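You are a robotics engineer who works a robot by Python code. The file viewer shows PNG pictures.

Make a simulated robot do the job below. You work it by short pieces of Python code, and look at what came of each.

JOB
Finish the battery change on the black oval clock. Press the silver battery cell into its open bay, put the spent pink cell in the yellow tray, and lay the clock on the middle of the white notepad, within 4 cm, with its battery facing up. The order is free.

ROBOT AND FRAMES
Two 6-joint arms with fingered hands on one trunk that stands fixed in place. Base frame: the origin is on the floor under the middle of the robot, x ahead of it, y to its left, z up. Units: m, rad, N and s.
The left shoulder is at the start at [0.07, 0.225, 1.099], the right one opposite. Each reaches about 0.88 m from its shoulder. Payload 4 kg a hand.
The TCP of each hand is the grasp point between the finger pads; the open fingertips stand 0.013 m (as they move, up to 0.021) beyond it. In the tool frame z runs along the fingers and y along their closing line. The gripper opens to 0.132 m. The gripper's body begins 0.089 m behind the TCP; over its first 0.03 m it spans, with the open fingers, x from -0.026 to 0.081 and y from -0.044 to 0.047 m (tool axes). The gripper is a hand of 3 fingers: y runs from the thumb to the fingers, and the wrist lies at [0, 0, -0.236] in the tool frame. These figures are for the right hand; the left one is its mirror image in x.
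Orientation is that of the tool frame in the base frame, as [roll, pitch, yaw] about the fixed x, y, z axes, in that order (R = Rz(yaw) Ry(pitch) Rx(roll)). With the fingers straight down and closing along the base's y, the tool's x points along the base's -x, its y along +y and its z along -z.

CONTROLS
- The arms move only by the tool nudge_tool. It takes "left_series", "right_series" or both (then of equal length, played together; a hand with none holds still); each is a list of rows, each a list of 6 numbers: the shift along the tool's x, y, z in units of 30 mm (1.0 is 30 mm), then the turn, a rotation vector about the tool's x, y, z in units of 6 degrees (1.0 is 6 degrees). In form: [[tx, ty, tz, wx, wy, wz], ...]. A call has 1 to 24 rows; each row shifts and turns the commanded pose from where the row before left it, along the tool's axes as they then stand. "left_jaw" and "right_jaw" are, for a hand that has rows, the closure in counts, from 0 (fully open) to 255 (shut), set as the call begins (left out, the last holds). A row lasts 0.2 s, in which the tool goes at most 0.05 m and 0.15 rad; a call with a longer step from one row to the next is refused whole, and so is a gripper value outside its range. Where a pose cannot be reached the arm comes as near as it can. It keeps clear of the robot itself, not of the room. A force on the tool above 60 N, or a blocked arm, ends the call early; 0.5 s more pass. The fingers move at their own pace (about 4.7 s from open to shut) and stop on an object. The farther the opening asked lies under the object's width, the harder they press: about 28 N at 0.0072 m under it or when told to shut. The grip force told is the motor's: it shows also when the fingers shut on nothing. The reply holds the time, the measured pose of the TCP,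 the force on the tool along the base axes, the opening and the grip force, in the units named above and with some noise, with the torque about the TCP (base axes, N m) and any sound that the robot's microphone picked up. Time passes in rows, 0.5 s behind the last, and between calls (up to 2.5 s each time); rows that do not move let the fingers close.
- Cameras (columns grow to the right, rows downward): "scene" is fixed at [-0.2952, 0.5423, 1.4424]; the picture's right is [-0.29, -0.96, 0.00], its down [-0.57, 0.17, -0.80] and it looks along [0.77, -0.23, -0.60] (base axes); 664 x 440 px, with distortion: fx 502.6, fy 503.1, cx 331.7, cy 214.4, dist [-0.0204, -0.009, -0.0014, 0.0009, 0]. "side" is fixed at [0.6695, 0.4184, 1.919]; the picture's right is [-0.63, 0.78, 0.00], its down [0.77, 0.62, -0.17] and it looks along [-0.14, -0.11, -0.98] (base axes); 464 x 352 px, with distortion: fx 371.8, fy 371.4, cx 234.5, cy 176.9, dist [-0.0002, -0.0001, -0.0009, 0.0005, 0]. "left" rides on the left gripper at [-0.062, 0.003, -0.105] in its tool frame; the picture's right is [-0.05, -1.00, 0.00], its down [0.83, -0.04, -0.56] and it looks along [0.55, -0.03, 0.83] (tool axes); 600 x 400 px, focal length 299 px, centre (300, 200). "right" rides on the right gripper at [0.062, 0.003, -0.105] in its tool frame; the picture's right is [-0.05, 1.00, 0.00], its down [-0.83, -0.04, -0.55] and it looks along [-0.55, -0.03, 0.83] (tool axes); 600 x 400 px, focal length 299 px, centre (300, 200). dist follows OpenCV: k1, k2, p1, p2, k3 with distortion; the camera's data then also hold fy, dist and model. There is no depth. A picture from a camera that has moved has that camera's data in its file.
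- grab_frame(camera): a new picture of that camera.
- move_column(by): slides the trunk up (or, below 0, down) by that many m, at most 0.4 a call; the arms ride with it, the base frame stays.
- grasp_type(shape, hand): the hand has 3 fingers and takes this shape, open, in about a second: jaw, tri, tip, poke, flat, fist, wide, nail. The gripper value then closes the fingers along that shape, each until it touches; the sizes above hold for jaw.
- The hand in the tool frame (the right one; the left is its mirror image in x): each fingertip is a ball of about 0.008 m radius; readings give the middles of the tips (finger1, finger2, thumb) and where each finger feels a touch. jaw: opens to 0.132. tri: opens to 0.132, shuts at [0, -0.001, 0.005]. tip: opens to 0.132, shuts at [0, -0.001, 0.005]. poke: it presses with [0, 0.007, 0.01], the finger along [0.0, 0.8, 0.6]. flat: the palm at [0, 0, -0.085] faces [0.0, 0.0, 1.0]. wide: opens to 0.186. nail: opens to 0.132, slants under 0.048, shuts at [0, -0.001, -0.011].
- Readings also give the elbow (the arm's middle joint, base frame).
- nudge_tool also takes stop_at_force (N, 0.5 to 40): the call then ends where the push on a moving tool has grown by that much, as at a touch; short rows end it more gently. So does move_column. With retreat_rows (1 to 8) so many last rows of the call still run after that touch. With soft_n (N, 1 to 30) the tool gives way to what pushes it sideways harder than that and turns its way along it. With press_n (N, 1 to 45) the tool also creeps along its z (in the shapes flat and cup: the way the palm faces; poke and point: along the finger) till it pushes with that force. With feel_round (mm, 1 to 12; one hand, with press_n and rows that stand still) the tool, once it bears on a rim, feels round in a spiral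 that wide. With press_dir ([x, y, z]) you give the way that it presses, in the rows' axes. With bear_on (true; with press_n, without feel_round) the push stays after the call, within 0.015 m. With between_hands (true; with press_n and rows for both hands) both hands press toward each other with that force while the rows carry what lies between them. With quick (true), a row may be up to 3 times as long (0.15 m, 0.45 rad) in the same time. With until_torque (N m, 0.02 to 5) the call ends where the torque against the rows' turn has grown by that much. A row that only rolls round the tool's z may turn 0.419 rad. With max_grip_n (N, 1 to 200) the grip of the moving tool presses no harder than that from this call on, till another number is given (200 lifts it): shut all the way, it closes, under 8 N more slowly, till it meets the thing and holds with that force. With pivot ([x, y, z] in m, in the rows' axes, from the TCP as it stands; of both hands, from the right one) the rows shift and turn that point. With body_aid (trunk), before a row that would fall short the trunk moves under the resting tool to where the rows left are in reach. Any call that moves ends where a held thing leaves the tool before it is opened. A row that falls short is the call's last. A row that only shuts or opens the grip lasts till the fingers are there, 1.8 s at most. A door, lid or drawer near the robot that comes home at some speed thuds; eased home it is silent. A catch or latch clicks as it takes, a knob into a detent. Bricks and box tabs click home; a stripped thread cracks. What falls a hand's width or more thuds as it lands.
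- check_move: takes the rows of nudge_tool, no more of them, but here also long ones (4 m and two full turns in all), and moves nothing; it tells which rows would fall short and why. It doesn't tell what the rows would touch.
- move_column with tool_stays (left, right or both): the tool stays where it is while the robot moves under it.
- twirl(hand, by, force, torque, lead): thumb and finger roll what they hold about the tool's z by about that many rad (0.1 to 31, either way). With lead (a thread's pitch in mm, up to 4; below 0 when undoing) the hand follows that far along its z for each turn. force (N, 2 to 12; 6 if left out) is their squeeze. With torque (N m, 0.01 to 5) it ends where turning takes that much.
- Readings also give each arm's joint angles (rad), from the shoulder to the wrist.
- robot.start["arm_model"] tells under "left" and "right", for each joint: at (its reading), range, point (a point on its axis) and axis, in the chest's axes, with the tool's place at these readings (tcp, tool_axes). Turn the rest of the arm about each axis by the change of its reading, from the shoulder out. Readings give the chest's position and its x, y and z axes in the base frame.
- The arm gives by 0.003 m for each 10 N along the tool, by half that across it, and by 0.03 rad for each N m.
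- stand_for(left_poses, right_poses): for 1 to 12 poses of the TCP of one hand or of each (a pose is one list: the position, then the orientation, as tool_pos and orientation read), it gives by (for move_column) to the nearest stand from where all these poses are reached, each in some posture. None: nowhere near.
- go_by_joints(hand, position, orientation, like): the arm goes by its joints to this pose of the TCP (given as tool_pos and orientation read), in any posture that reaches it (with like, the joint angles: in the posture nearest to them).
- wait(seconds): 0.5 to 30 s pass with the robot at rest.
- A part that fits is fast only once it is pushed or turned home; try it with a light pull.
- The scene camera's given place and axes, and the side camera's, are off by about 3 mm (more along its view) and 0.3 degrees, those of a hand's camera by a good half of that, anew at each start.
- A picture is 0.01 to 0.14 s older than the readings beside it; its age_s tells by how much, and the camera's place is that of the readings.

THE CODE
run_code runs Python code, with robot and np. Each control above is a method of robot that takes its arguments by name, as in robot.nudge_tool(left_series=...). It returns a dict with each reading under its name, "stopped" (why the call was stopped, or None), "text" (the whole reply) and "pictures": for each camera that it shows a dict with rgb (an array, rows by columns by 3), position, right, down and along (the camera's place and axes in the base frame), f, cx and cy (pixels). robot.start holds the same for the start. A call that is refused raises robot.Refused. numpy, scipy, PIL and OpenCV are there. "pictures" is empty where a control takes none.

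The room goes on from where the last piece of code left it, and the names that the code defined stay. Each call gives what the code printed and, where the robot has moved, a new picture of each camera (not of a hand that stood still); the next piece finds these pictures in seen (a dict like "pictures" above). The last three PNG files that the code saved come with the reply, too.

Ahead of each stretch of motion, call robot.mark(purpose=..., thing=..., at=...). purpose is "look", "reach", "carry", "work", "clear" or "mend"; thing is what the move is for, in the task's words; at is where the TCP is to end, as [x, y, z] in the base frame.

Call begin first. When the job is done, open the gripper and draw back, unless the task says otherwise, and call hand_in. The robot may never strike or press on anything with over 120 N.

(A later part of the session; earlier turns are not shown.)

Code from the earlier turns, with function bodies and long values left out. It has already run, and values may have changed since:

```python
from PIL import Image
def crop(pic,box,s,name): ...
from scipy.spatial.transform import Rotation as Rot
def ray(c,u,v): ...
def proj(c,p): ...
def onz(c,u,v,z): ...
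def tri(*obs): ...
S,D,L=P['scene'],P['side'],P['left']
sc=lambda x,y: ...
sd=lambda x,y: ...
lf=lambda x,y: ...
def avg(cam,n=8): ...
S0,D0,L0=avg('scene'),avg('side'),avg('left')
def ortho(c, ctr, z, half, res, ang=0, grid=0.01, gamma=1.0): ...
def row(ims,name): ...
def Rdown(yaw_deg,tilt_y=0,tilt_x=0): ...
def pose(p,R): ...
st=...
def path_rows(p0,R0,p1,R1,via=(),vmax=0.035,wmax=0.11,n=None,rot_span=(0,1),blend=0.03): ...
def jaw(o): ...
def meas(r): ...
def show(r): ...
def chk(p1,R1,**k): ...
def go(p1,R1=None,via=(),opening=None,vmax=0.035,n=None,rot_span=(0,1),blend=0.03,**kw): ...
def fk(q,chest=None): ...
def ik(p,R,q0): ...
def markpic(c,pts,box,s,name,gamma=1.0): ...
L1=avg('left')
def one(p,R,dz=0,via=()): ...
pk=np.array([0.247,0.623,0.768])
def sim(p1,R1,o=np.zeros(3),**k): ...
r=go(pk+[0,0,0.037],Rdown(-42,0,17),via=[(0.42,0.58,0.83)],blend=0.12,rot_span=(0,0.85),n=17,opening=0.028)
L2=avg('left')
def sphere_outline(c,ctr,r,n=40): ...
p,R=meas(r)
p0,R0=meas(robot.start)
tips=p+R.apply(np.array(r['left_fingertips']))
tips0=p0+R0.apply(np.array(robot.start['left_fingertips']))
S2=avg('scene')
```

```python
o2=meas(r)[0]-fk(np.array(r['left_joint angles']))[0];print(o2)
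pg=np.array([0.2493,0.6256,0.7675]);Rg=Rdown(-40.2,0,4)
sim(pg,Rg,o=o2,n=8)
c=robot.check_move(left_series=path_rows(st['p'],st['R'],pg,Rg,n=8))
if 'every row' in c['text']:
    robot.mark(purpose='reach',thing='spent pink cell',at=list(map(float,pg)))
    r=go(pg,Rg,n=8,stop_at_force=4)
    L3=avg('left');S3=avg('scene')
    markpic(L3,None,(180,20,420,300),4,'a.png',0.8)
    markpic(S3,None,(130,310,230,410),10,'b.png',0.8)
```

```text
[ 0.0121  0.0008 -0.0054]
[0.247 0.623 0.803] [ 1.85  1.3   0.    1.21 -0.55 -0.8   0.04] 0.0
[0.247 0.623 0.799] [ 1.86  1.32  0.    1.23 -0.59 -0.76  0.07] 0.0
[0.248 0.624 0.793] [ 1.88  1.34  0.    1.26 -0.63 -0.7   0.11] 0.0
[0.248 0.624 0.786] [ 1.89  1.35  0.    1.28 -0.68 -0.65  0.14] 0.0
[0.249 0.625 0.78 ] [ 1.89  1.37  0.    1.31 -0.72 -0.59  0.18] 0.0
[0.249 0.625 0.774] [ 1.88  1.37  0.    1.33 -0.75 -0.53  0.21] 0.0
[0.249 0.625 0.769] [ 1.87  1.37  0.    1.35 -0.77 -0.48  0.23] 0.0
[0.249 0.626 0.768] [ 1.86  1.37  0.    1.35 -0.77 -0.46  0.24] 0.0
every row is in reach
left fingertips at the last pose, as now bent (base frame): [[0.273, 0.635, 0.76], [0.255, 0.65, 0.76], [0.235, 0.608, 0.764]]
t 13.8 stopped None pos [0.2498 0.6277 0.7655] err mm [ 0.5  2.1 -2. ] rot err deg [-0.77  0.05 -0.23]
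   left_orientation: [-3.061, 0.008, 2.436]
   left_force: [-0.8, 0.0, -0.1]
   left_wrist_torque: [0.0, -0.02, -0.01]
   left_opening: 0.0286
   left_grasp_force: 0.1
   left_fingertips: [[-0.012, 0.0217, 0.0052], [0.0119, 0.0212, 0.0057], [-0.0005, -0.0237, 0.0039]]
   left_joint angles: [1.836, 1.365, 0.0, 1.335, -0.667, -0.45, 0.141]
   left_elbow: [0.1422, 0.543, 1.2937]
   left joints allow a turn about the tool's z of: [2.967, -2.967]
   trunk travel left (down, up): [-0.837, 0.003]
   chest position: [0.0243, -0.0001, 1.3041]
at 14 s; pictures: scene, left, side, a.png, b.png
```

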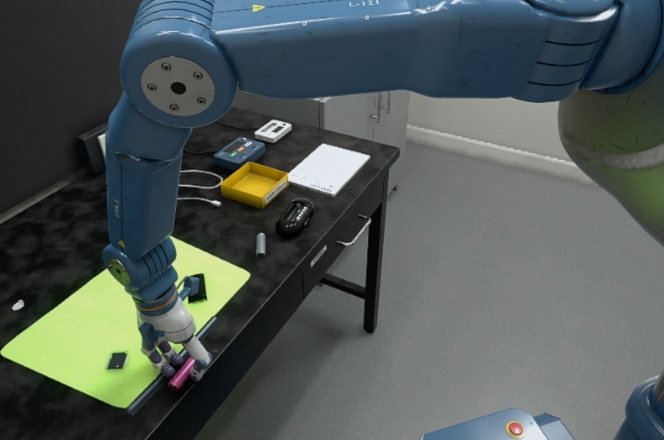

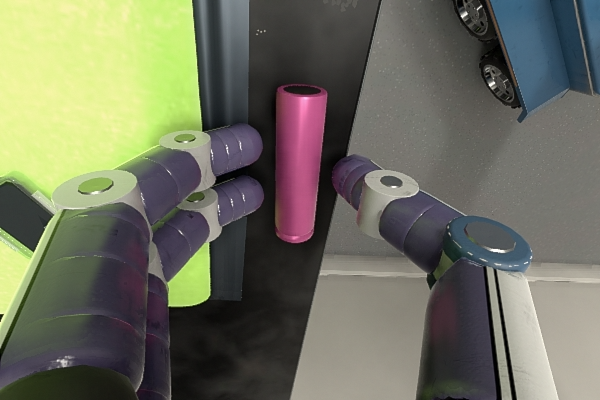

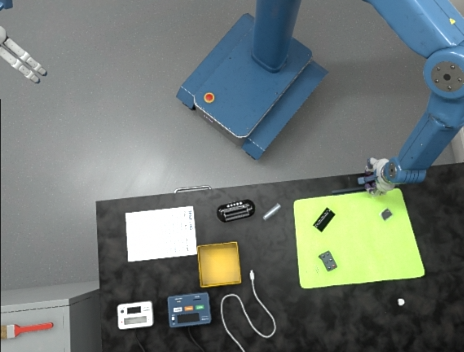

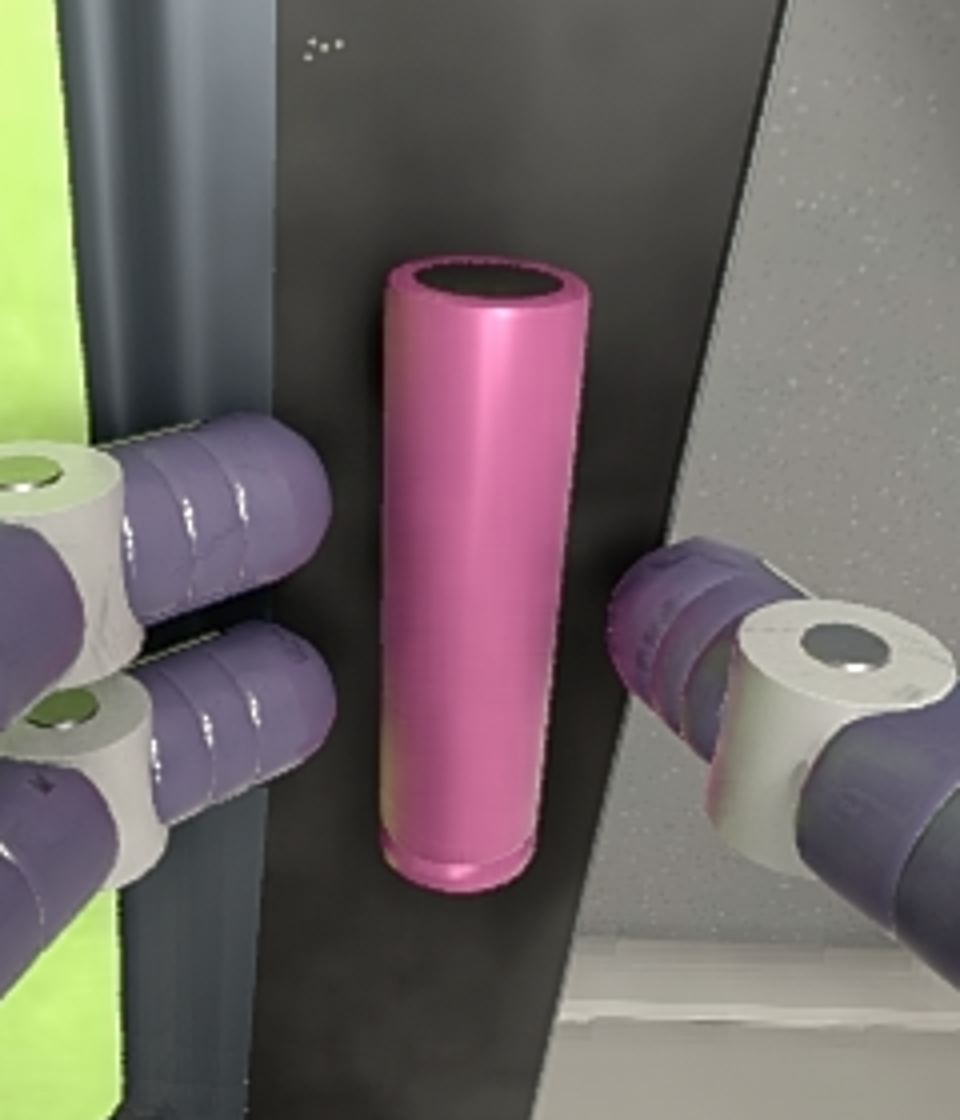

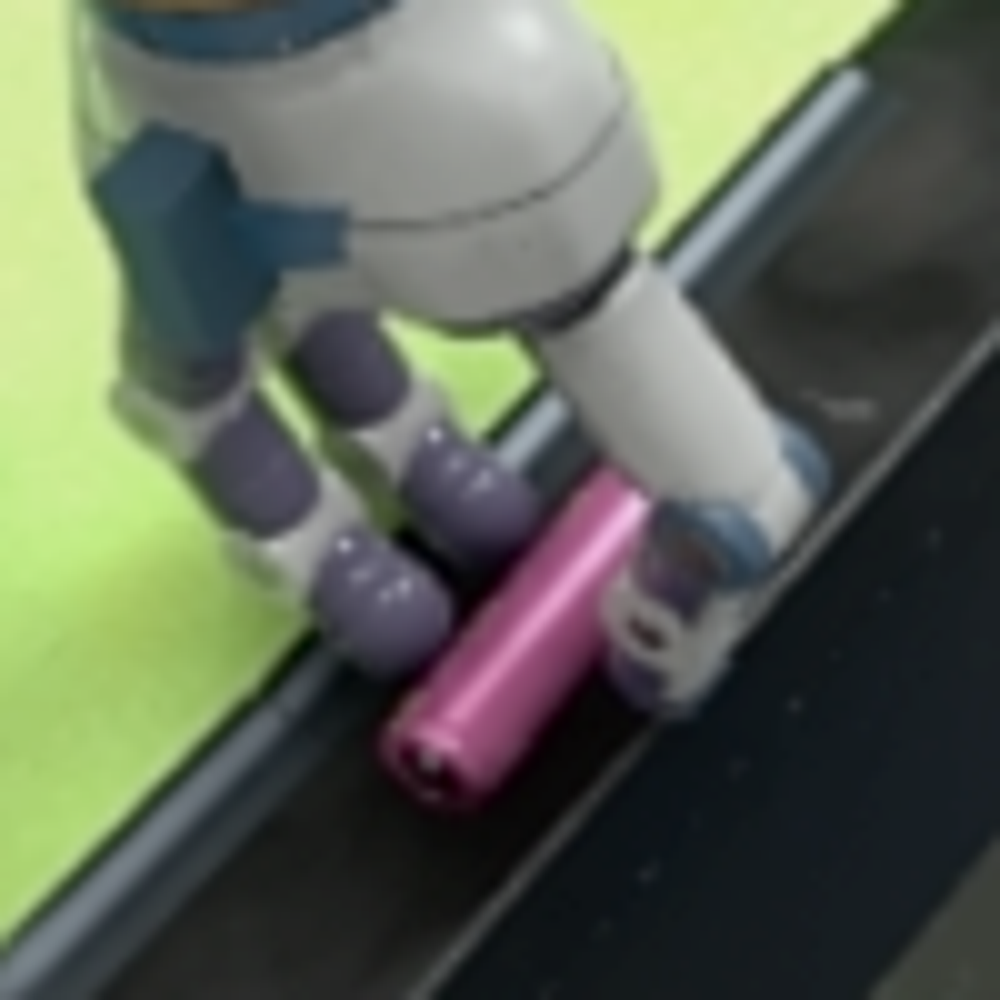

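```python
print('cell end',tri((L2,200+435/7-.5,50+143/7-.5),(L3,180+488/4-.5,20+280/4-.5)))
print('scratch',tri((L2,180+171/4-.5,20+21/4-.5),(L3,180+324/4-.5,20+47/4-.5)))
print(L3['position'])
r3=r
def hold(n=1,opening=None,**kw):
    if opening is not None: kw['left_jaw']=jaw(opening)
    r=robot.nudge_tool(left_series=[[0.]*6]*n,**kw);st['last']=r;show(r);return r
r=hold(1,opening=0,max_grip_n=12)
```

```text
cell end (array([0.2763, 0.6043, 0.7603]), [0.0004948283782350836, 0.0004948283782350936])
scratch (array([0.2982, 0.6045, 0.7482]), [0.00039268773704690123, 0.00039268773704701485])
[0.3024 0.5959 0.8707]
t 15.2 stopped None pos [0.2497 0.6275 0.7658] err mm [ 0.4  1.9 -1.7] rot err deg [-0.77  0.05 -0.23]
   left_orientation: [-3.061, 0.008, 2.436]
   left_force: [-0.5, 0.4, 0.4]
   left_mean force: [0.17, 0.05, 0.26]
   left_wrist_torque: [-0.01, 0.04, 0.0]
   left_opening: 0.0151
   left_grasp_force: 11.7
   left_fingertips: [[-0.0128, 0.0146, 0.0054], [0.0112, 0.0153, 0.0051], [0.0003, -0.015, 0.0031]]
   left_touch: [[-0.011, 0.0087, 0.0062], [0.0118, 0.0081, 0.0064], [-0.0002, -0.0077, 0.0043]]
   left_joint angles: [1.841, 1.368, 0.0, 1.337, -0.679, -0.454, 0.15]
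   left_elbow: [0.1401, 0.5401, 1.294]
   left joints allow a turn about the tool's z of: [2.967, -2.967]
   trunk travel left (down, up): [-0.837, 0.003]
   chest position: [0.0242, -0.0, 1.3041]
at 15 s; pictures: scene, left, side
```

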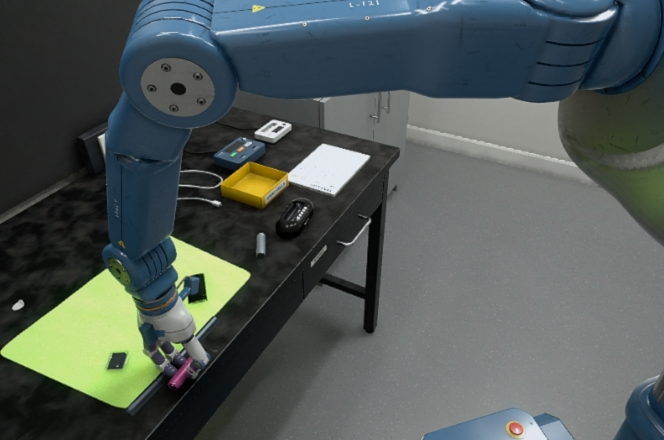

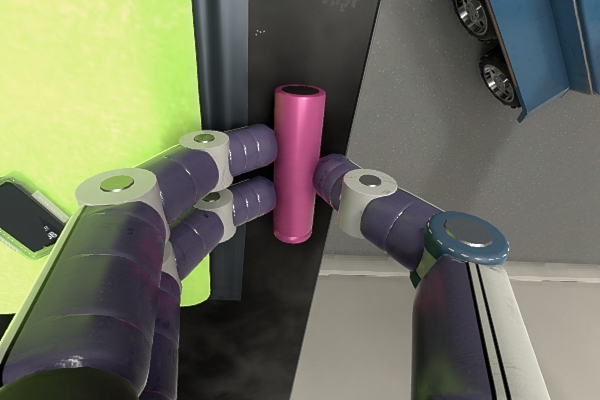

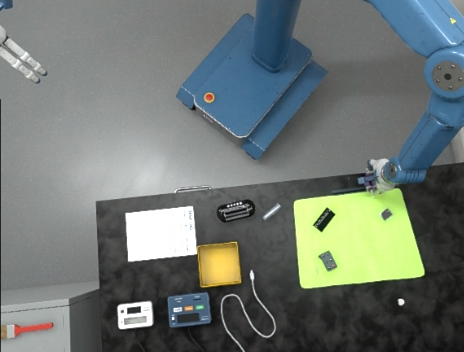

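```python
def multi_rows(p0,R0,wps,ns,sig=1.0):
    # waypoints (p,R) with a count of rows for each leg; smoothed in time
    ps=[np.array(p0,float)];Rs=[R0]
    for (p,R),n in zip(wps,ns):
        a,Ra=ps[-1],Rs[-1];rv=(Ra.inv()*R).as_rotvec()
        for i in range(1,n+1): ps.append(a+(np.array(p)-a)*i/n);Rs.append(Ra*Rot.from_rotvec(rv*i/n))
    ps=[ps[0]]*2+ps+[ps[-1]]*2;Rs=[Rs[0]]*2+Rs+[Rs[-1]]*2
    w=np.array([1,1.2,1])/3.2
    P2=[w@np.array(ps[i:i+3]) for i in range(len(ps)-2)]
    R2=[Rot.concatenate(Rs[i:i+3]).mean(weights=w) for i in range(len(ps)-2)]
    return [[float(x) for x in np.r_[R2[i].inv().apply(P2[i+1]-P2[i])/0.03,(R2[i].inv()*R2[i+1]).as_rotvec()/np.radians(6)]] for i in range(len(P2)-1)]
def simrows(rows,o=None):
    p=st['p'].copy();R=st['R'];q=np.array(st['last']['left_joint angles'])
    if o is None:o=meas(st['last'])[0]-fk(q)[0]
    for w in rows:
        p=p+R.apply(np.array(w[:3])*0.03);R=R*Rot.from_rotvec(np.array(w[3:])*np.radians(6))
        q,er=ik(p-o,R,q);print(p.round(3),q.round(2),round(er,3),round(np.linalg.norm(w[:3])*0.03,3),round(np.linalg.norm(w[3:])*0.1047,3))
    t=robot.check_move(left_series=rows)['text'];print(t);return 'every row' in t
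def gom(wps,ns,opening=None,**kw):
    rows=multi_rows(st['p'],st['R'],wps,ns)
    if opening is not None: kw['left_jaw']=jaw(opening)
    r=robot.nudge_tool(left_series=rows,**kw)
    st['p']=np.array(wps[-1][0],float);st['R']=wps[-1][1];st['last']=r;show(r)
    if r['stopped']: st['p'],st['R']=meas(r)
    return r
wps=[((0.256,0.628,0.788),Rdown(-42,0,13)),((0.40,0.59,0.825),Rdown(-62,0,10)),((0.62,0.47,0.845),Rdown(-85,0,-12))]
ns=[3,5,7]
simrows(multi_rows(st['p'],st['R'],wps,ns))
```

```text
[0.25  0.626 0.77 ] [ 1.87  1.37  0.    1.34 -0.76 -0.49  0.23] 0.0 0.002 0.017
[0.252 0.626 0.774] [ 1.85  1.34  0.    1.31 -0.67 -0.54  0.16] 0.0 0.005 0.037
[0.254 0.627 0.781] [ 1.81  1.3   0.    1.26 -0.55 -0.61  0.06] 0.0 0.007 0.053
[0.264 0.625 0.788] [ 1.79  1.25  0.    1.23 -0.48 -0.67  0.01] 0.0 0.013 0.044
[0.285 0.62  0.795] [ 1.79  1.19  0.    1.21 -0.45 -0.7  -0.01] 0.0 0.022 0.052
[0.314 0.613 0.803] [ 1.79  1.12  0.    1.21 -0.44 -0.7  -0.03] 0.0 0.031 0.071
[0.342 0.605 0.81 ] [ 1.79  1.05  0.    1.19 -0.41 -0.71 -0.06] 0.0 0.031 0.071
[0.371 0.598 0.818] [ 1.78  0.98  0.    1.17 -0.37 -0.73 -0.09] 0.0 0.031 0.071
[0.401 0.587 0.824] [ 1.78  0.92  0.    1.16 -0.34 -0.72 -0.12] 0.0 0.032 0.07
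[0.431 0.573 0.828] [ 1.78  0.86  0.    1.16 -0.32 -0.69 -0.15] 0.0 0.034 0.073
[0.463 0.556 0.831] [ 1.79  0.8   0.    1.17 -0.28 -0.64 -0.17] 0.0 0.036 0.079
[0.494 0.539 0.834] [ 1.79  0.73  0.    1.17 -0.24 -0.59 -0.21] 0.0 0.036 0.079
[0.526 0.521 0.836] [ 1.78  0.67  0.    1.16 -0.18 -0.55 -0.25] 0.0 0.036 0.079
[0.557 0.504 0.839] [ 1.76  0.61  0.    1.13 -0.11 -0.51 -0.31] 0.0 0.036 0.079
[0.589 0.487 0.842] [ 1.74  0.55  0.    1.1  -0.04 -0.48 -0.37] 0.0 0.036 0.079
[0.61  0.475 0.844] [ 1.72  0.51  0.    1.06  0.01 -0.47 -0.41] 0.0 0.025 0.054
[0.62  0.47  0.845] [ 1.71  0.49  0.    1.04  0.03 -0.46 -0.43] 0.0 0.011 0.025
every row is in reach
left fingertips at the last pose, as now bent (base frame): [[0.637, 0.46, 0.844], [0.635, 0.483, 0.844], [0.606, 0.469, 0.839]]
at 15 s; pictures: scene, side
```

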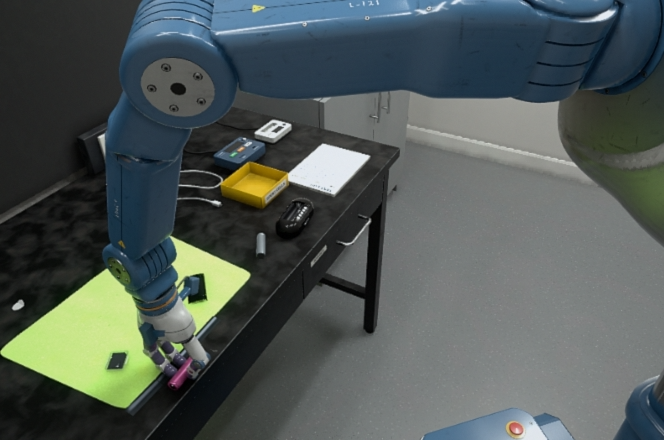

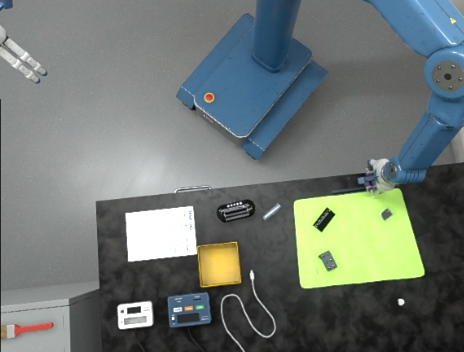

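```python
def sync(): st['p'],st['R']=meas(st['last'])
sync()
robot.mark(purpose='carry',thing='spent pink cell',at=[0.74,0.42,0.772])
r=gom(wps,ns)
if not r['stopped'] and r['left_opening']>0.012:
    r=robot.move_column(by=-0.275,tool_stays='left');st['last']=r;show(r)
L4=avg('left');r4=r
```

```text
t 19.1 stopped None pos [0.6212 0.466  0.8464] err mm [ 1.2 -4.   1.4] rot err deg [ 0.62  0.1  -0.06]
   left_orientation: [2.933, -0.011, 1.657]
   left_force: [0.1, -0.2, -0.5]
   left_wrist_torque: [0.01, -0.04, -0.04]
   left_opening: 0.015
   left_grasp_force: 11.9
   left_fingertips: [[-0.0128, 0.0146, 0.0054], [0.0112, 0.0153, 0.0051], [0.0003, -0.015, 0.0031]]
   left_touch: [[-0.0114, 0.0089, 0.006], [0.0124, 0.01, 0.0056], [0.0001, -0.008, 0.0032]]
   left_joint angles: [1.756, 0.494, 0.0, 1.101, -0.014, -0.419, -0.398]
   left_elbow: [0.3541, 0.3766, 1.3271]
   left joints allow a turn about the tool's z of: [2.618, -3.316]
   trunk travel left (down, up): [-0.837, 0.003]
   chest position: [0.0245, -0.0001, 1.3041]
t 23.6 stopped None pos [0.6209 0.4677 0.849 ] err mm [ 0.9 -2.3  4. ] rot err deg [ 0.85  0.12 -0.06]
   left_orientation: [2.933, -0.015, 1.657]
   left_force: [-0.2, 0.2, 0.2]
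   left_wrist_torque: [0.02, -0.02, -0.02]
   left_opening: 0.0145
   left_grasp_force: 12.0
   left_fingertips: [[-0.0128, 0.0146, 0.0054], [0.0112, 0.0153, 0.0051], [0.0013, -0.0149, 0.0038]]
   left_touch: [[-0.0108, 0.009, 0.0061], [0.012, 0.0082, 0.0056], [-0.0009, -0.0089, 0.0053]]
   left_joint angles: [2.449, 0.585, 0.0, 1.34, -0.501, -0.846, -0.058]
   left_elbow: [0.2651, 0.402, 1.2158]
   trunk travel left (down, up): [-0.562, 0.278]
   chest position: [0.0201, 0.0007, 1.0295]
at 24 s; pictures: scene, right, left, side
```

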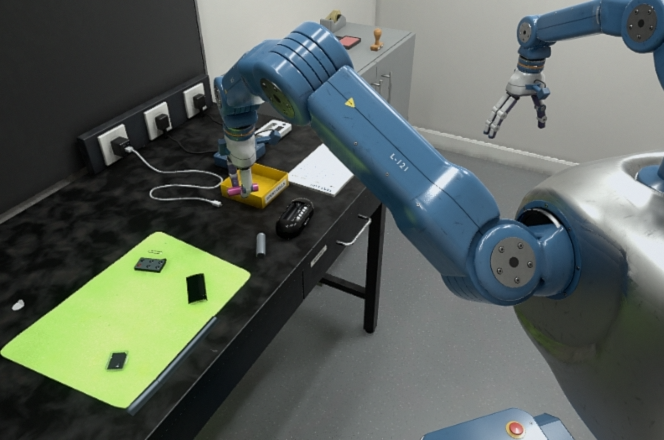

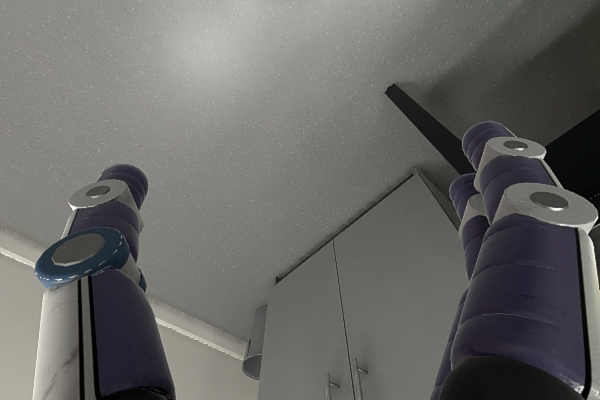

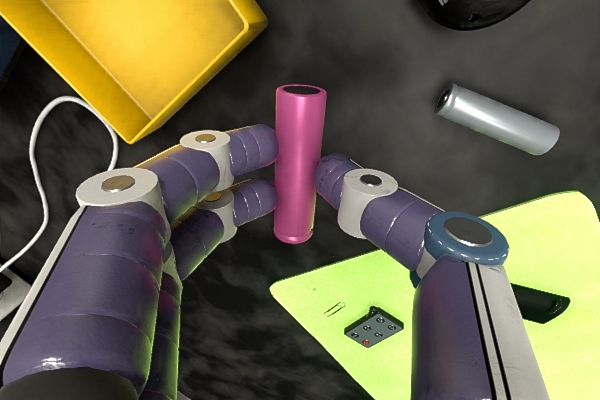

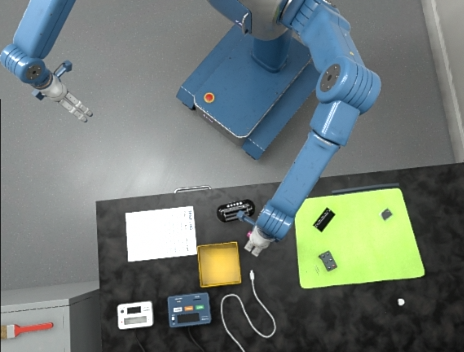

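```python
print(onz(L4,268,22,0.783),onz(L4,130,143,0.783),onz(L1,122,72,0.783), tri((L4,268,22),(L1,122,72)))
sync()
Rt=Rdown(-85,0,-17)
wps=[((0.725,0.426,0.822),Rt),((0.742,0.421,0.783),Rt)];ns=[4,3]
simrows(multi_rows(st['p'],st['R'],wps+[((0.742,0.421,0.765),Rt)],ns+[2]))
```

```text
[0.659  0.4198 0.783 ] [0.7539 0.5086 0.783 ] [0.6705 0.428  0.783 ] (array([0.6626, 0.4205, 0.7922]), [0.0062787005755913575, 0.006278700575591299])
[0.629 0.464 0.847] [ 2.41  0.55  0.    1.29 -0.45 -0.87 -0.08] 0.0 0.009 0.007
[0.647 0.457 0.842] [ 2.35  0.51  0.    1.23 -0.39 -0.86 -0.11] 0.0 0.02 0.015
[0.673 0.447 0.836] [ 2.27  0.46  0.    1.14 -0.29 -0.85 -0.14] 0.0 0.029 0.022
[0.699 0.436 0.829] [ 2.18  0.41  0.    1.03 -0.21 -0.86 -0.17] 0.0 0.029 0.022
[0.719 0.429 0.82 ] [ 2.11  0.37  0.    0.93 -0.15 -0.87 -0.18] 0.0 0.023 0.015
[0.731 0.424 0.809] [ 2.05  0.35  0.    0.85 -0.11 -0.88 -0.19] 0.0 0.017 0.007
[0.736 0.423 0.796] [ 2.    0.35  0.    0.81 -0.09 -0.88 -0.2 ] 0.0 0.014 0.0
[0.74  0.422 0.784] [ 1.96  0.34  0.    0.77 -0.07 -0.88 -0.21] 0.0 0.012 0.0
[0.742 0.421 0.774] [ 1.93  0.34  0.    0.75 -0.06 -0.87 -0.21] 0.0 0.01 0.0
[0.742 0.421 0.768] [ 1.92  0.33  0.    0.75 -0.06 -0.86 -0.22] 0.0 0.006 0.0
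[0.742 0.421 0.765] [ 1.92  0.33  0.    0.75 -0.05 -0.86 -0.22] 0.0 0.003 0.0
every row is in reach
left fingertips at the last pose, as now bent (base frame): [[0.761, 0.41, 0.762], [0.758, 0.434, 0.762], [0.731, 0.42, 0.754]]
at 24 s; pictures: scene, side
```

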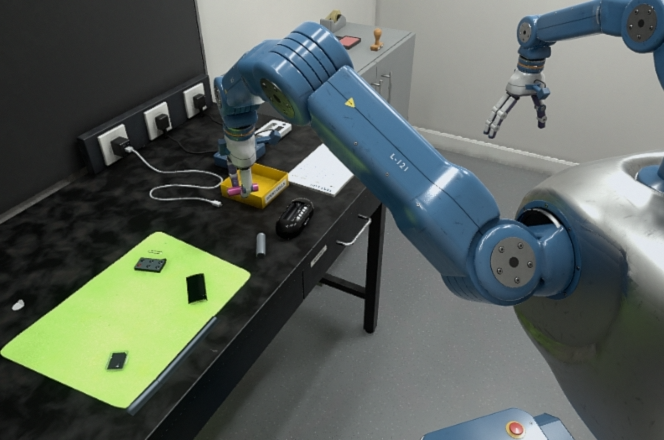

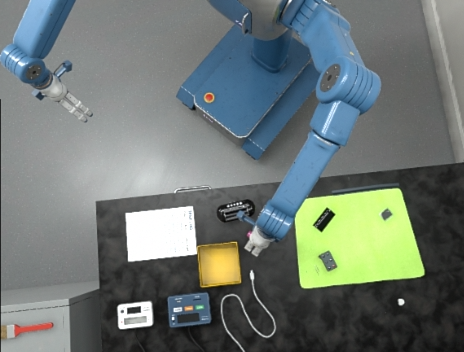

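```python
Rt=Rdown(-85,0,-13)
wps=[((0.727,0.426,0.822),Rt),((0.744,0.421,0.781),Rt)];ns=[4,3]
t=robot.check_move(left_series=multi_rows(st['p'],st['R'],wps+[((0.744,0.421,0.763),Rt)],ns+[2]))['text'];print(t)
if 'every row' in t:
    r=gom(wps,ns);sync()
    r=go((0.744,0.421,0.764),Rt,n=8,stop_at_force=2.5)
```

```text
left hand would fall short: row 8 (row 8: the arm is stretched; short by 0.007 m and 0.0 rad; no clear posture reaches the last pose from here; it does with the tool turned by [0.017, -0.262, 0.0] rad about the base axes; with body_aid the robot looks for a place from which the rows are in reach)
left fingertips at the last pose, as now bent (base frame): [[0.762, 0.41, 0.759], [0.76, 0.434, 0.759], [0.732, 0.419, 0.753]]
at 24 s; pictures: scene, side
```

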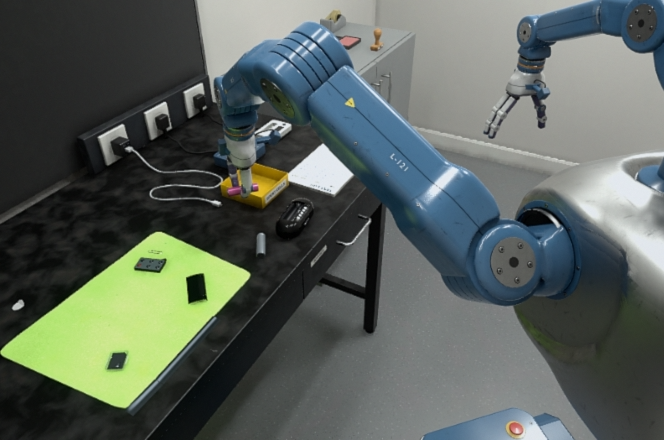

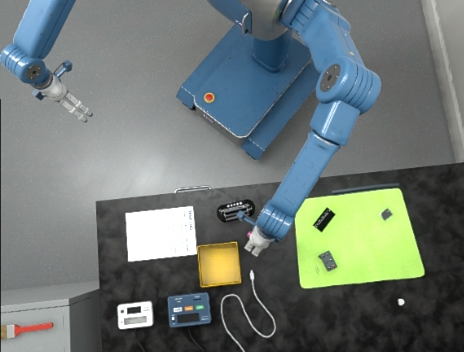

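```python
Rt=Rdown(-85,0,-17)
wps=[((0.725,0.426,0.822),Rt),((0.742,0.421,0.782),Rt)];ns=[4,3]
r=gom(wps,ns);sync()
if not r['stopped']:
    r=go((0.742,0.421,0.764),Rt,n=8,stop_at_force=2.5)
```

```text
t 26.5 stopped None pos [0.7457 0.4214 0.7794] err mm [ 3.7  0.4 -2.6] rot err deg [-0.4  -0.03  0.4 ]
   left_orientation: [2.845, 0.007, 1.665]
   left_force: [0.3, -0.5, -0.5]
   left_wrist_torque: [0.0, 0.0, -0.03]
   left_opening: 0.0146
   left_grasp_force: 12.2
   left_fingertips: [[-0.0119, 0.0136, 0.0047], [0.0112, 0.0153, 0.0051], [0.0013, -0.0149, 0.0038]]
   left_touch: [[-0.0109, 0.0092, 0.0059], [0.0126, 0.0094, 0.0062], [0.0001, -0.0092, 0.0048]]
   left_joint angles: [1.95, 0.342, 0.0, 0.759, -0.054, -0.866, -0.215]
   left_elbow: [0.3632, 0.3336, 1.1144]
   left joints allow a turn about the tool's z of: [2.793, -3.142]
   trunk travel left (down, up): [-0.562, 0.278]
   chest position: [0.0203, 0.0007, 1.0295]
t 28.3 stopped stopped in row 6 (left hand): the force on the tool changed by as much as was asked; the commanded pose now lies on the row's line, as far along as the tool got pos [0.7408 0.4212 0.7717] err mm [-1.2  0.2  7.7] rot err deg [-0.29 -0.02 -0.18]
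   left_orientation: [2.845, 0.005, 1.655]
   left_force: [0.6, 0.0, -0.8]
   left_wrist_torque: [0.01, 0.01, 0.01]
   left_opening: 0.0146
   left_grasp_force: 12.1
   left_fingertips: [[-0.0119, 0.0136, 0.0047], [0.0112, 0.0153, 0.0051], [0.0013, -0.0149, 0.0038]]
   left_touch: [[-0.0109, 0.0094, 0.0063], [0.0127, 0.0088, 0.0062], [0.0, -0.0086, 0.0044]]
   left_joint angles: [1.953, 0.344, 0.0, 0.792, -0.059, -0.833, -0.222]
   left_elbow: [0.3625, 0.3328, 1.1133]
   left joints allow a turn about the tool's z of: [2.793, -3.142]
   trunk travel left (down, up): [-0.563, 0.277]
   chest position: [0.0201, 0.0006, 1.0295]
   stopped in row 6 (left hand): the force on the tool changed by as much as was asked; the commanded pose now lies on the row's line, as far along as the tool got
at 28 s; pictures: scene, left, side
```

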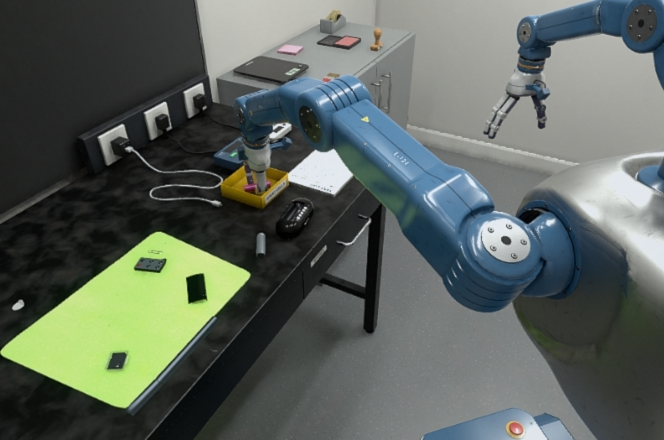

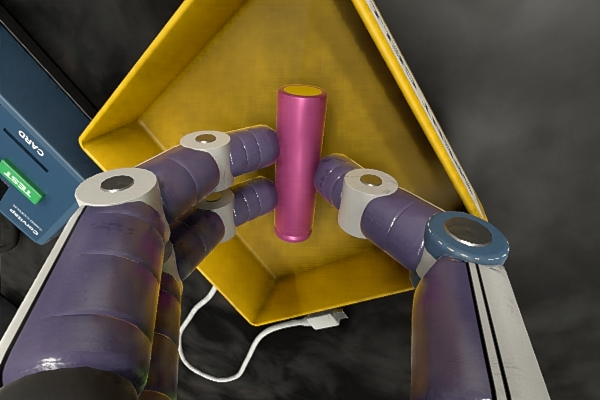

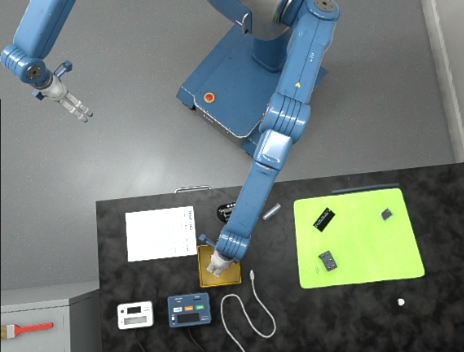

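```python
robot.mark(purpose='clear',thing='spent pink cell',at=[0.733,0.421,0.82])
r=hold(1,opening=0.029);sync()
row([ortho(c,(0.5234,0.4485),0.759,0.05,0.0002,ang=np.radians(-11),gamma=0.8) for c in (D0,L1,L4)],'a.png')
wps=[((0.733,0.421,0.815),Rdown(-85,0,-17)),((0.66,0.43,0.845),Rdown(-122,0,-10)),((0.56,0.444,0.835),Rdown(-172,0,-2)),((0.5234,0.4485,0.805),Rdown(-191))];ns=[3,5,7,3]
simrows(multi_rows(st['p'],st['R'],wps,ns))
```

```text
t 29.4 stopped None pos [0.7411 0.4213 0.773 ] err mm [0.3 0.1 1.3] rot err deg [-0.05 -0.11 -0.06]
   left_orientation: [2.843, 0.001, 1.657]
   left_force: [1.2, 0.4, 3.0]
   left_mean force: [0.63, 0.17, 1.54]
   left_wrist_torque: [0.01, 0.02, -0.03]
   left_opening: 0.0315
   left_grasp_force: 0.0
   left_fingertips: [[-0.0114, 0.0219, 0.0043], [0.0119, 0.0218, 0.0053], [0.0001, -0.0241, 0.0038]]
   left_touch: [-, -, [0.0013, -0.0262, 0.0131]]
   left_joint angles: [1.95, 0.342, 0.0, 0.785, -0.058, -0.838, -0.22]
   left_elbow: [0.3623, 0.3328, 1.1151]
   left joints allow a turn about the tool's z of: [2.793, -3.142]
   trunk travel left (down, up): [-0.563, 0.277]
   chest position: [0.0198, 0.0004, 1.0296]
[0.74  0.421 0.777] [ 1.94  0.34  0.    0.75 -0.06 -0.88 -0.22] 0.0 0.004 0.0
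[0.738 0.421 0.787] [ 1.97  0.34  0.    0.77 -0.07 -0.89 -0.21] 0.0 0.01 0.001
[0.736 0.421 0.801] [ 2.01  0.34  0.    0.8  -0.09 -0.9  -0.2 ] 0.0 0.014 0.001
[0.729 0.422 0.812] [ 2.05  0.35  0.    0.83 -0.1  -0.91 -0.24] 0.0 0.013 0.041
[0.718 0.423 0.821] [ 2.09  0.37  0.    0.87 -0.1  -0.93 -0.34] 0.0 0.014 0.09
[0.704 0.425 0.827] [ 2.13  0.39  0.    0.91 -0.11 -0.96 -0.48] 0.0 0.016 0.131
[0.689 0.426 0.833] [ 2.16  0.42  0.    0.95 -0.12 -0.99 -0.62] 0.0 0.016 0.131
[0.675 0.428 0.839] [ 2.2   0.43  0.    0.98 -0.13 -1.03 -0.75] 0.0 0.016 0.131
[0.66  0.43  0.843] [ 2.23  0.45  0.    1.01 -0.15 -1.06 -0.87] 0.0 0.015 0.129
[0.646 0.432 0.844] [ 2.26  0.47  0.    1.06 -0.18 -1.07 -0.99] 0.0 0.015 0.128
[0.631 0.434 0.842] [ 2.3   0.49  0.    1.11 -0.22 -1.07 -1.09] 0.0 0.014 0.126
[0.617 0.436 0.841] [ 2.33  0.51  0.    1.17 -0.27 -1.06 -1.2 ] 0.0 0.014 0.126
[0.603 0.438 0.839] [ 2.36  0.53  0.    1.22 -0.32 -1.06 -1.3 ] 0.0 0.014 0.126
[0.589 0.44  0.838] [ 2.4   0.55  0.    1.28 -0.37 -1.06 -1.39] 0.0 0.014 0.126
[0.574 0.442 0.836] [ 2.43  0.57  0.    1.34 -0.42 -1.05 -1.48] 0.0 0.014 0.126
[0.561 0.444 0.832] [ 2.47  0.59  0.    1.4  -0.48 -1.04 -1.56] 0.0 0.014 0.121
[0.548 0.446 0.825] [ 2.49  0.62  0.    1.46 -0.55 -1.02 -1.63] 0.0 0.015 0.116
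[0.536 0.447 0.815] [ 2.52  0.65  0.    1.52 -0.62 -0.99 -1.7 ] 0.0 0.016 0.111
[0.527 0.448 0.808] [ 2.53  0.68  0.    1.56 -0.67 -0.97 -1.74] 0.0 0.011 0.076
[0.523 0.448 0.805] [ 2.54  0.69  0.    1.58 -0.69 -0.96 -1.76] 0.0 0.005 0.035
every row is in reach
left fingertips at the last pose, as now bent (base frame): [[0.507, 0.428, 0.797], [0.531, 0.424, 0.797], [0.528, 0.471, 0.799]]
at 29 s; pictures: scene, left, side, a.png
```

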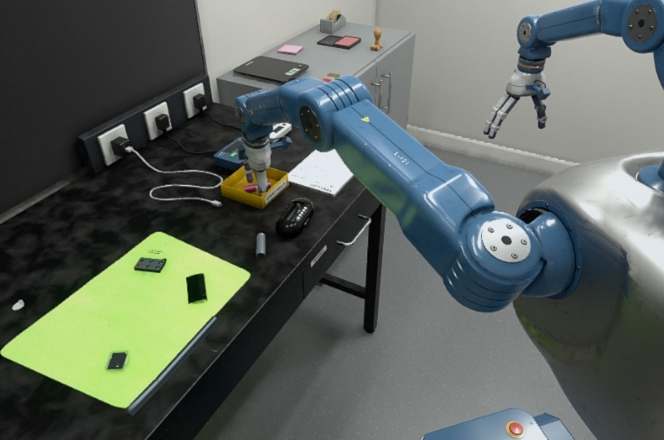

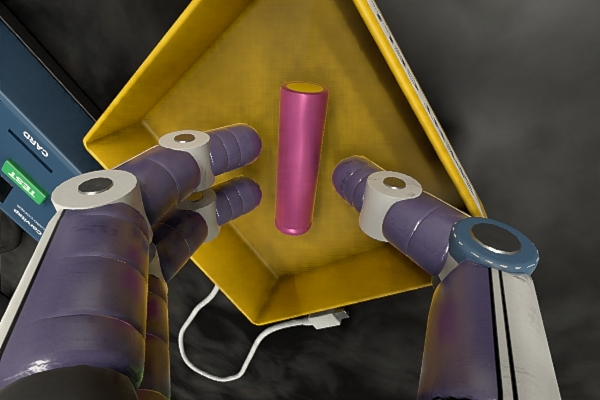

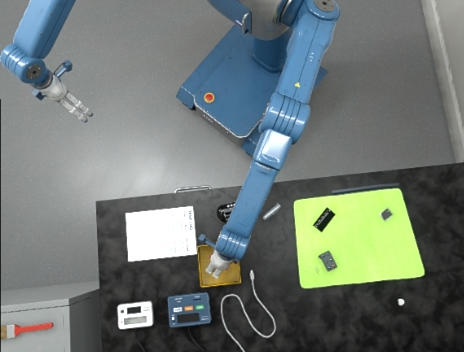

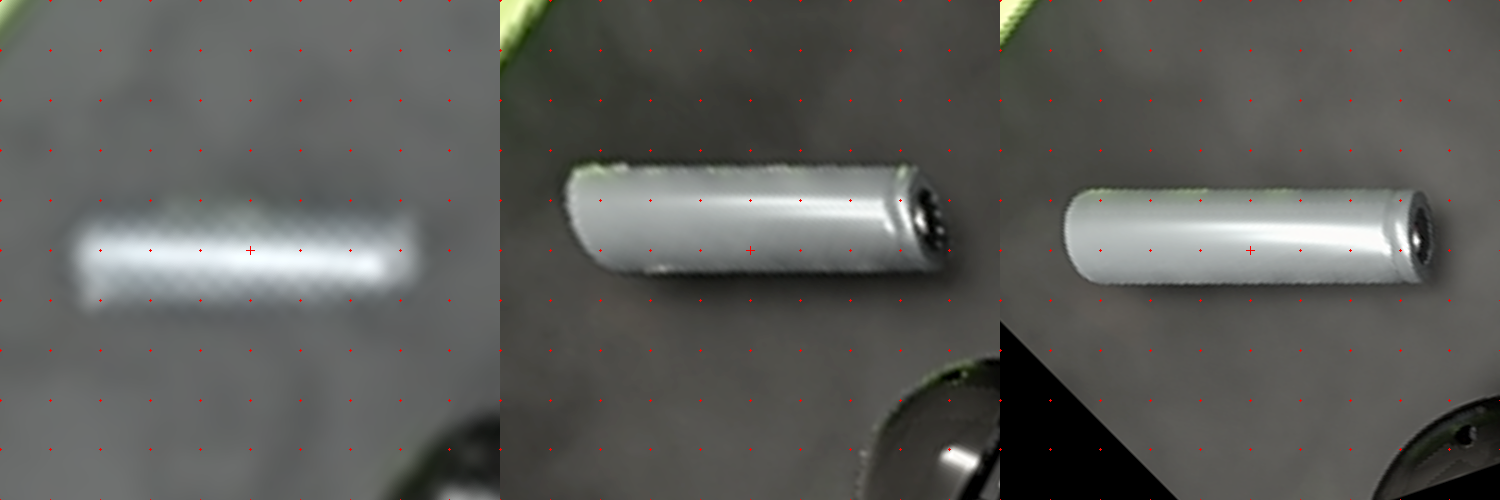

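```python
robot.mark(purpose='reach',thing='silver battery cell',at=[0.5245,0.452,0.768])
wps[-1]=((0.525,0.452,0.807),Rdown(-191));wps[-2]=((0.56,0.447,0.835),wps[-2][1])
r=gom(wps,ns);r5=r
L5=avg('left')
row([ortho(c,(0.5245,0.452),0.76,0.05,0.0002,ang=np.radians(-11),gamma=0.8) for c in (L1,L4,L5)],'a.png')
```

```text
t 33.7 stopped None pos [0.5252 0.4503 0.8033] err mm [ 0.2 -1.7 -3.7] rot err deg [-0.02 -0.29  0.11]
   left_orientation: [-3.141, -0.005, -0.19]
   left_force: [0.3, 0.8, 0.0]
   left_wrist_torque: [0.02, -0.01, 0.01]
   left_opening: 0.0297
   left_grasp_force: 0.1
   left_fingertips: [[-0.0114, 0.0219, 0.0043], [0.0122, 0.0229, 0.0045], [-0.0003, -0.023, 0.0044]]
   left_joint angles: [2.545, 0.714, 0.0, 1.593, -0.723, -0.932, -1.744]
   left_elbow: [0.2326, 0.4358, 1.2161]
   left joints allow a turn about the tool's z of: [1.222, -4.712]
   trunk travel left (down, up): [-0.563, 0.277]
   chest position: [0.0199, 0.0007, 1.0295]
at 34 s; pictures: scene, left, side, a.png
```

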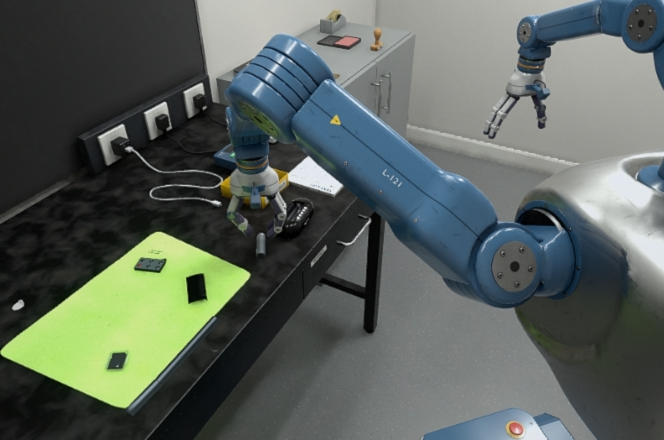

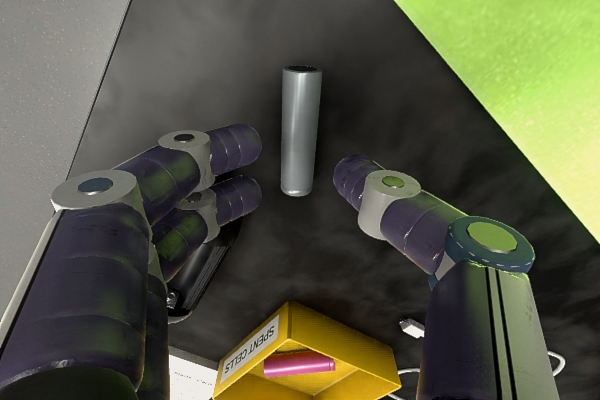

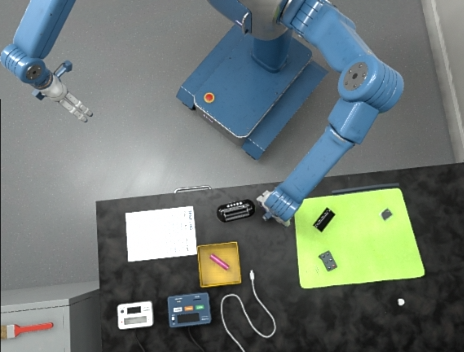

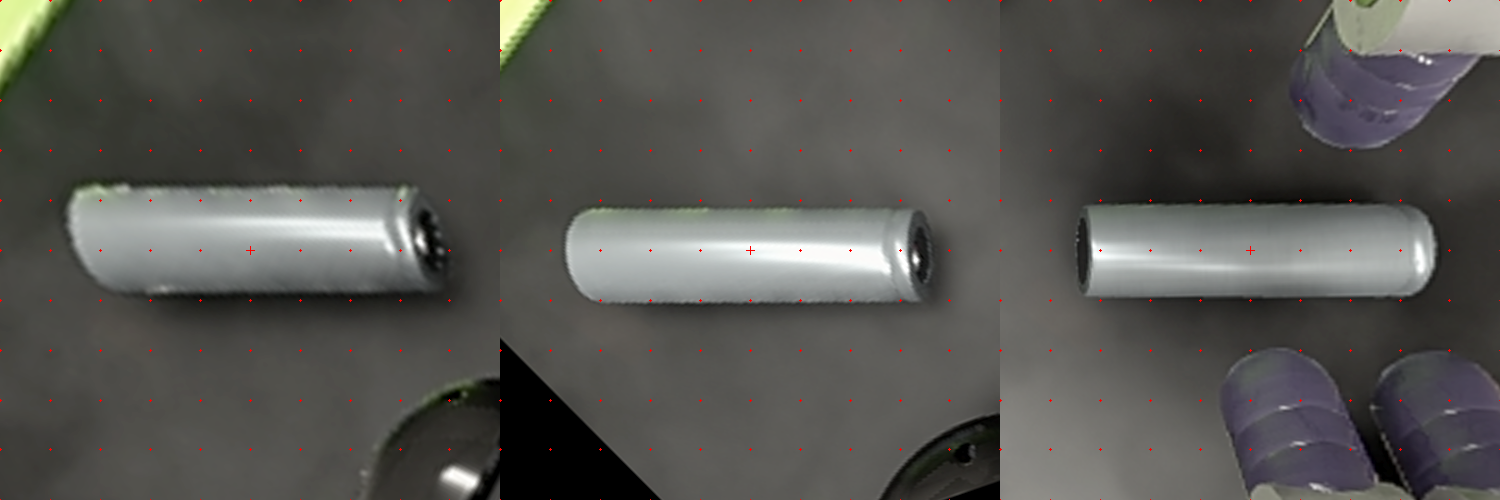

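```python
sync()
r=go((0.5243,0.4518,0.7690),Rdown(-191),n=6)
L6=avg('left');r6=r
p,R=meas(r)
if abs(p[2]-0.7685)<0.0017 and np.linalg.norm(p[:2]-[0.5243,0.4518])<0.003:
    r=hold(1,opening=0,max_grip_n=12)
    L7=avg('left');r7=r
    markpic(L7,None,(200,50,400,270),5,'a.png',0.8)
```

```text
t 35.2 stopped None pos [0.5248 0.4535 0.769 ] err mm [0.5 1.7 0. ] rot err deg [-0.12  0.14 -0.  ]
   left_orientation: [3.139, 0.002, -0.192]
   left_force: [-0.1, -0.5, 0.1]
   left_wrist_torque: [0.01, -0.02, 0.02]
   left_opening: 0.0297
   left_grasp_force: 0.1
   left_fingertips: [[-0.0114, 0.0219, 0.0043], [0.0122, 0.0229, 0.0045], [-0.0003, -0.023, 0.0044]]
   left_joint angles: [2.466, 0.717, 0.0, 1.588, -0.726, -0.866, -1.749]
   left_elbow: [0.2434, 0.4341, 1.2023]
   left joints allow a turn about the tool's z of: [1.047, -4.712]
   trunk travel left (down, up): [-0.563, 0.277]
   chest position: [0.02, 0.0007, 1.0295]
t 36.8 stopped None pos [0.5249 0.4535 0.7693] err mm [0.6 1.7 0.3] rot err deg [-0.01  0.12 -0.  ]
   left_orientation: [3.141, 0.002, -0.192]
   left_force: [0.4, 0.6, 0.1]
   left_mean force: [0.04, 0.08, 0.53]
   left_wrist_torque: [-0.02, 0.0, 0.04]
   left_opening: 0.0124
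   left_grasp_force: 11.9
   left_fingertips: [[-0.0116, 0.0128, 0.0049], [0.0119, 0.0134, 0.0044], [0.0009, -0.0138, 0.004]]
   left_touch: [[-0.0113, 0.0074, 0.0075], [0.0113, 0.0067, 0.0074], [-0.0008, -0.0091, 0.0072]]
   left_joint angles: [2.468, 0.717, 0.0, 1.588, -0.728, -0.867, -1.747]
   left_elbow: [0.2434, 0.4341, 1.2023]
   left joints allow a turn about the tool's z of: [1.047, -4.712]
   trunk travel left (down, up): [-0.563, 0.277]
   chest position: [0.02, 0.0006, 1.0295]
at 37 s; pictures: scene, left, side, a.png
```

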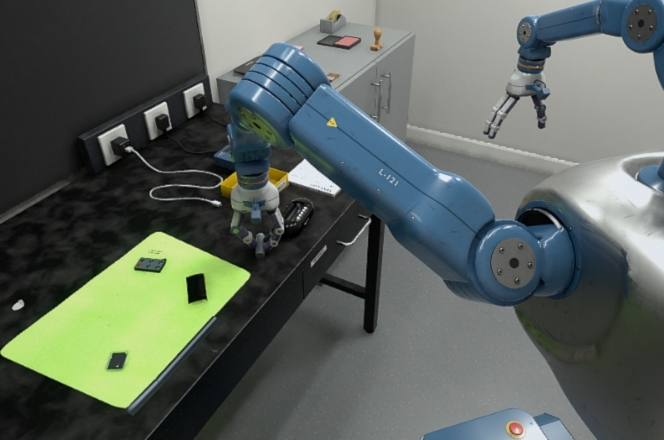

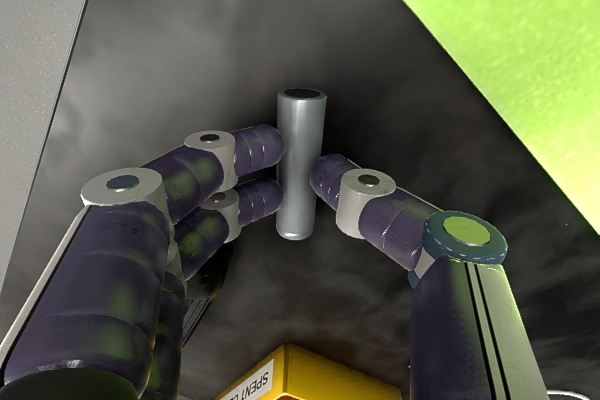

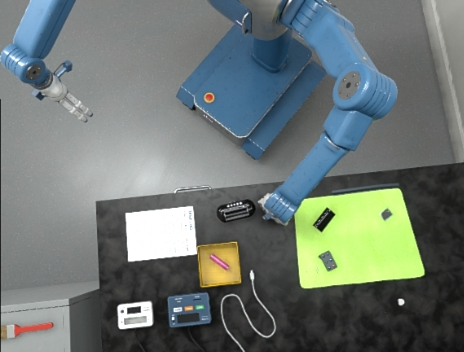

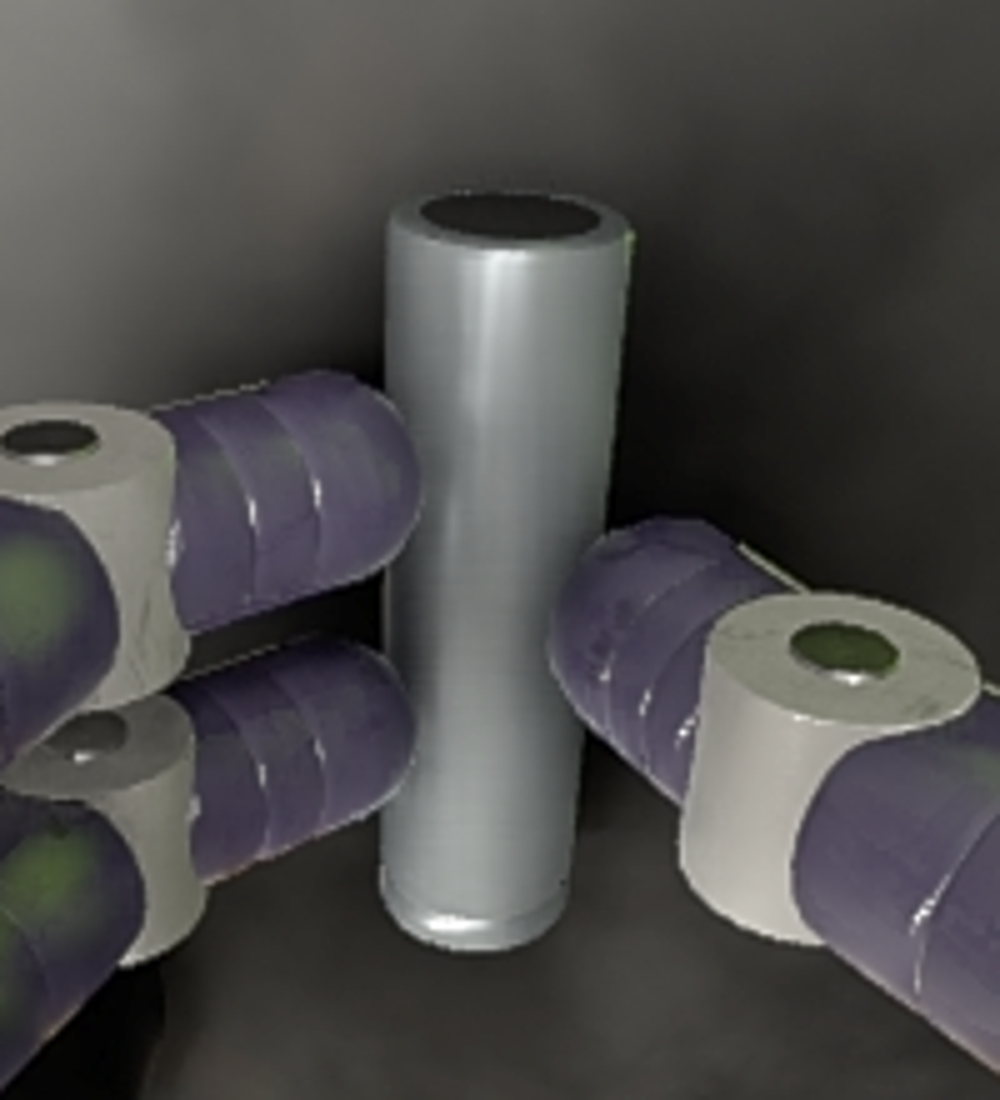

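```python
robot.mark(purpose='carry',thing='silver battery cell',at=[0.601,0.368,0.795])
sync()
r=go(st['p']+[0,0,0.012],Rdown(-191),n=3)
L8=avg('left');r8=r
markpic(L8,None,(200,50,400,270),5,'a.png',0.8)
```

```text
t 37.9 stopped stopped in row 3 (left hand): the held thing left the tool; the commanded pose is now the measured one pos [0.5235 0.4514 0.7824] err mm [-1.4 -2.1  1.1] rot err deg [-0.12  0.14 -0.  ]
   left_orientation: [3.139, 0.002, -0.192]
   left_force: [-0.1, -0.2, -0.7]
   left_wrist_torque: [-0.02, 0.02, 0.01]
   left_opening: 0.0051
   left_grasp_force: 0.0
   left_fingertips: [[-0.0125, 0.0076, 0.0052], [0.0119, 0.0093, 0.0046], [0.0004, -0.0097, 0.0026]]
   left_joint angles: [2.498, 0.719, 0.0, 1.592, -0.73, -0.894, -1.745]
   left_elbow: [0.2426, 0.4397, 1.2061]
   left joints allow a turn about the tool's z of: [1.222, -4.712]
   trunk travel left (down, up): [-0.563, 0.277]
   chest position: [0.0201, 0.0007, 1.0295]
   stopped in row 3 (left hand): the held thing left the tool; the commanded pose is now the measured one
at 38 s; pictures: scene, left, side, a.png
```

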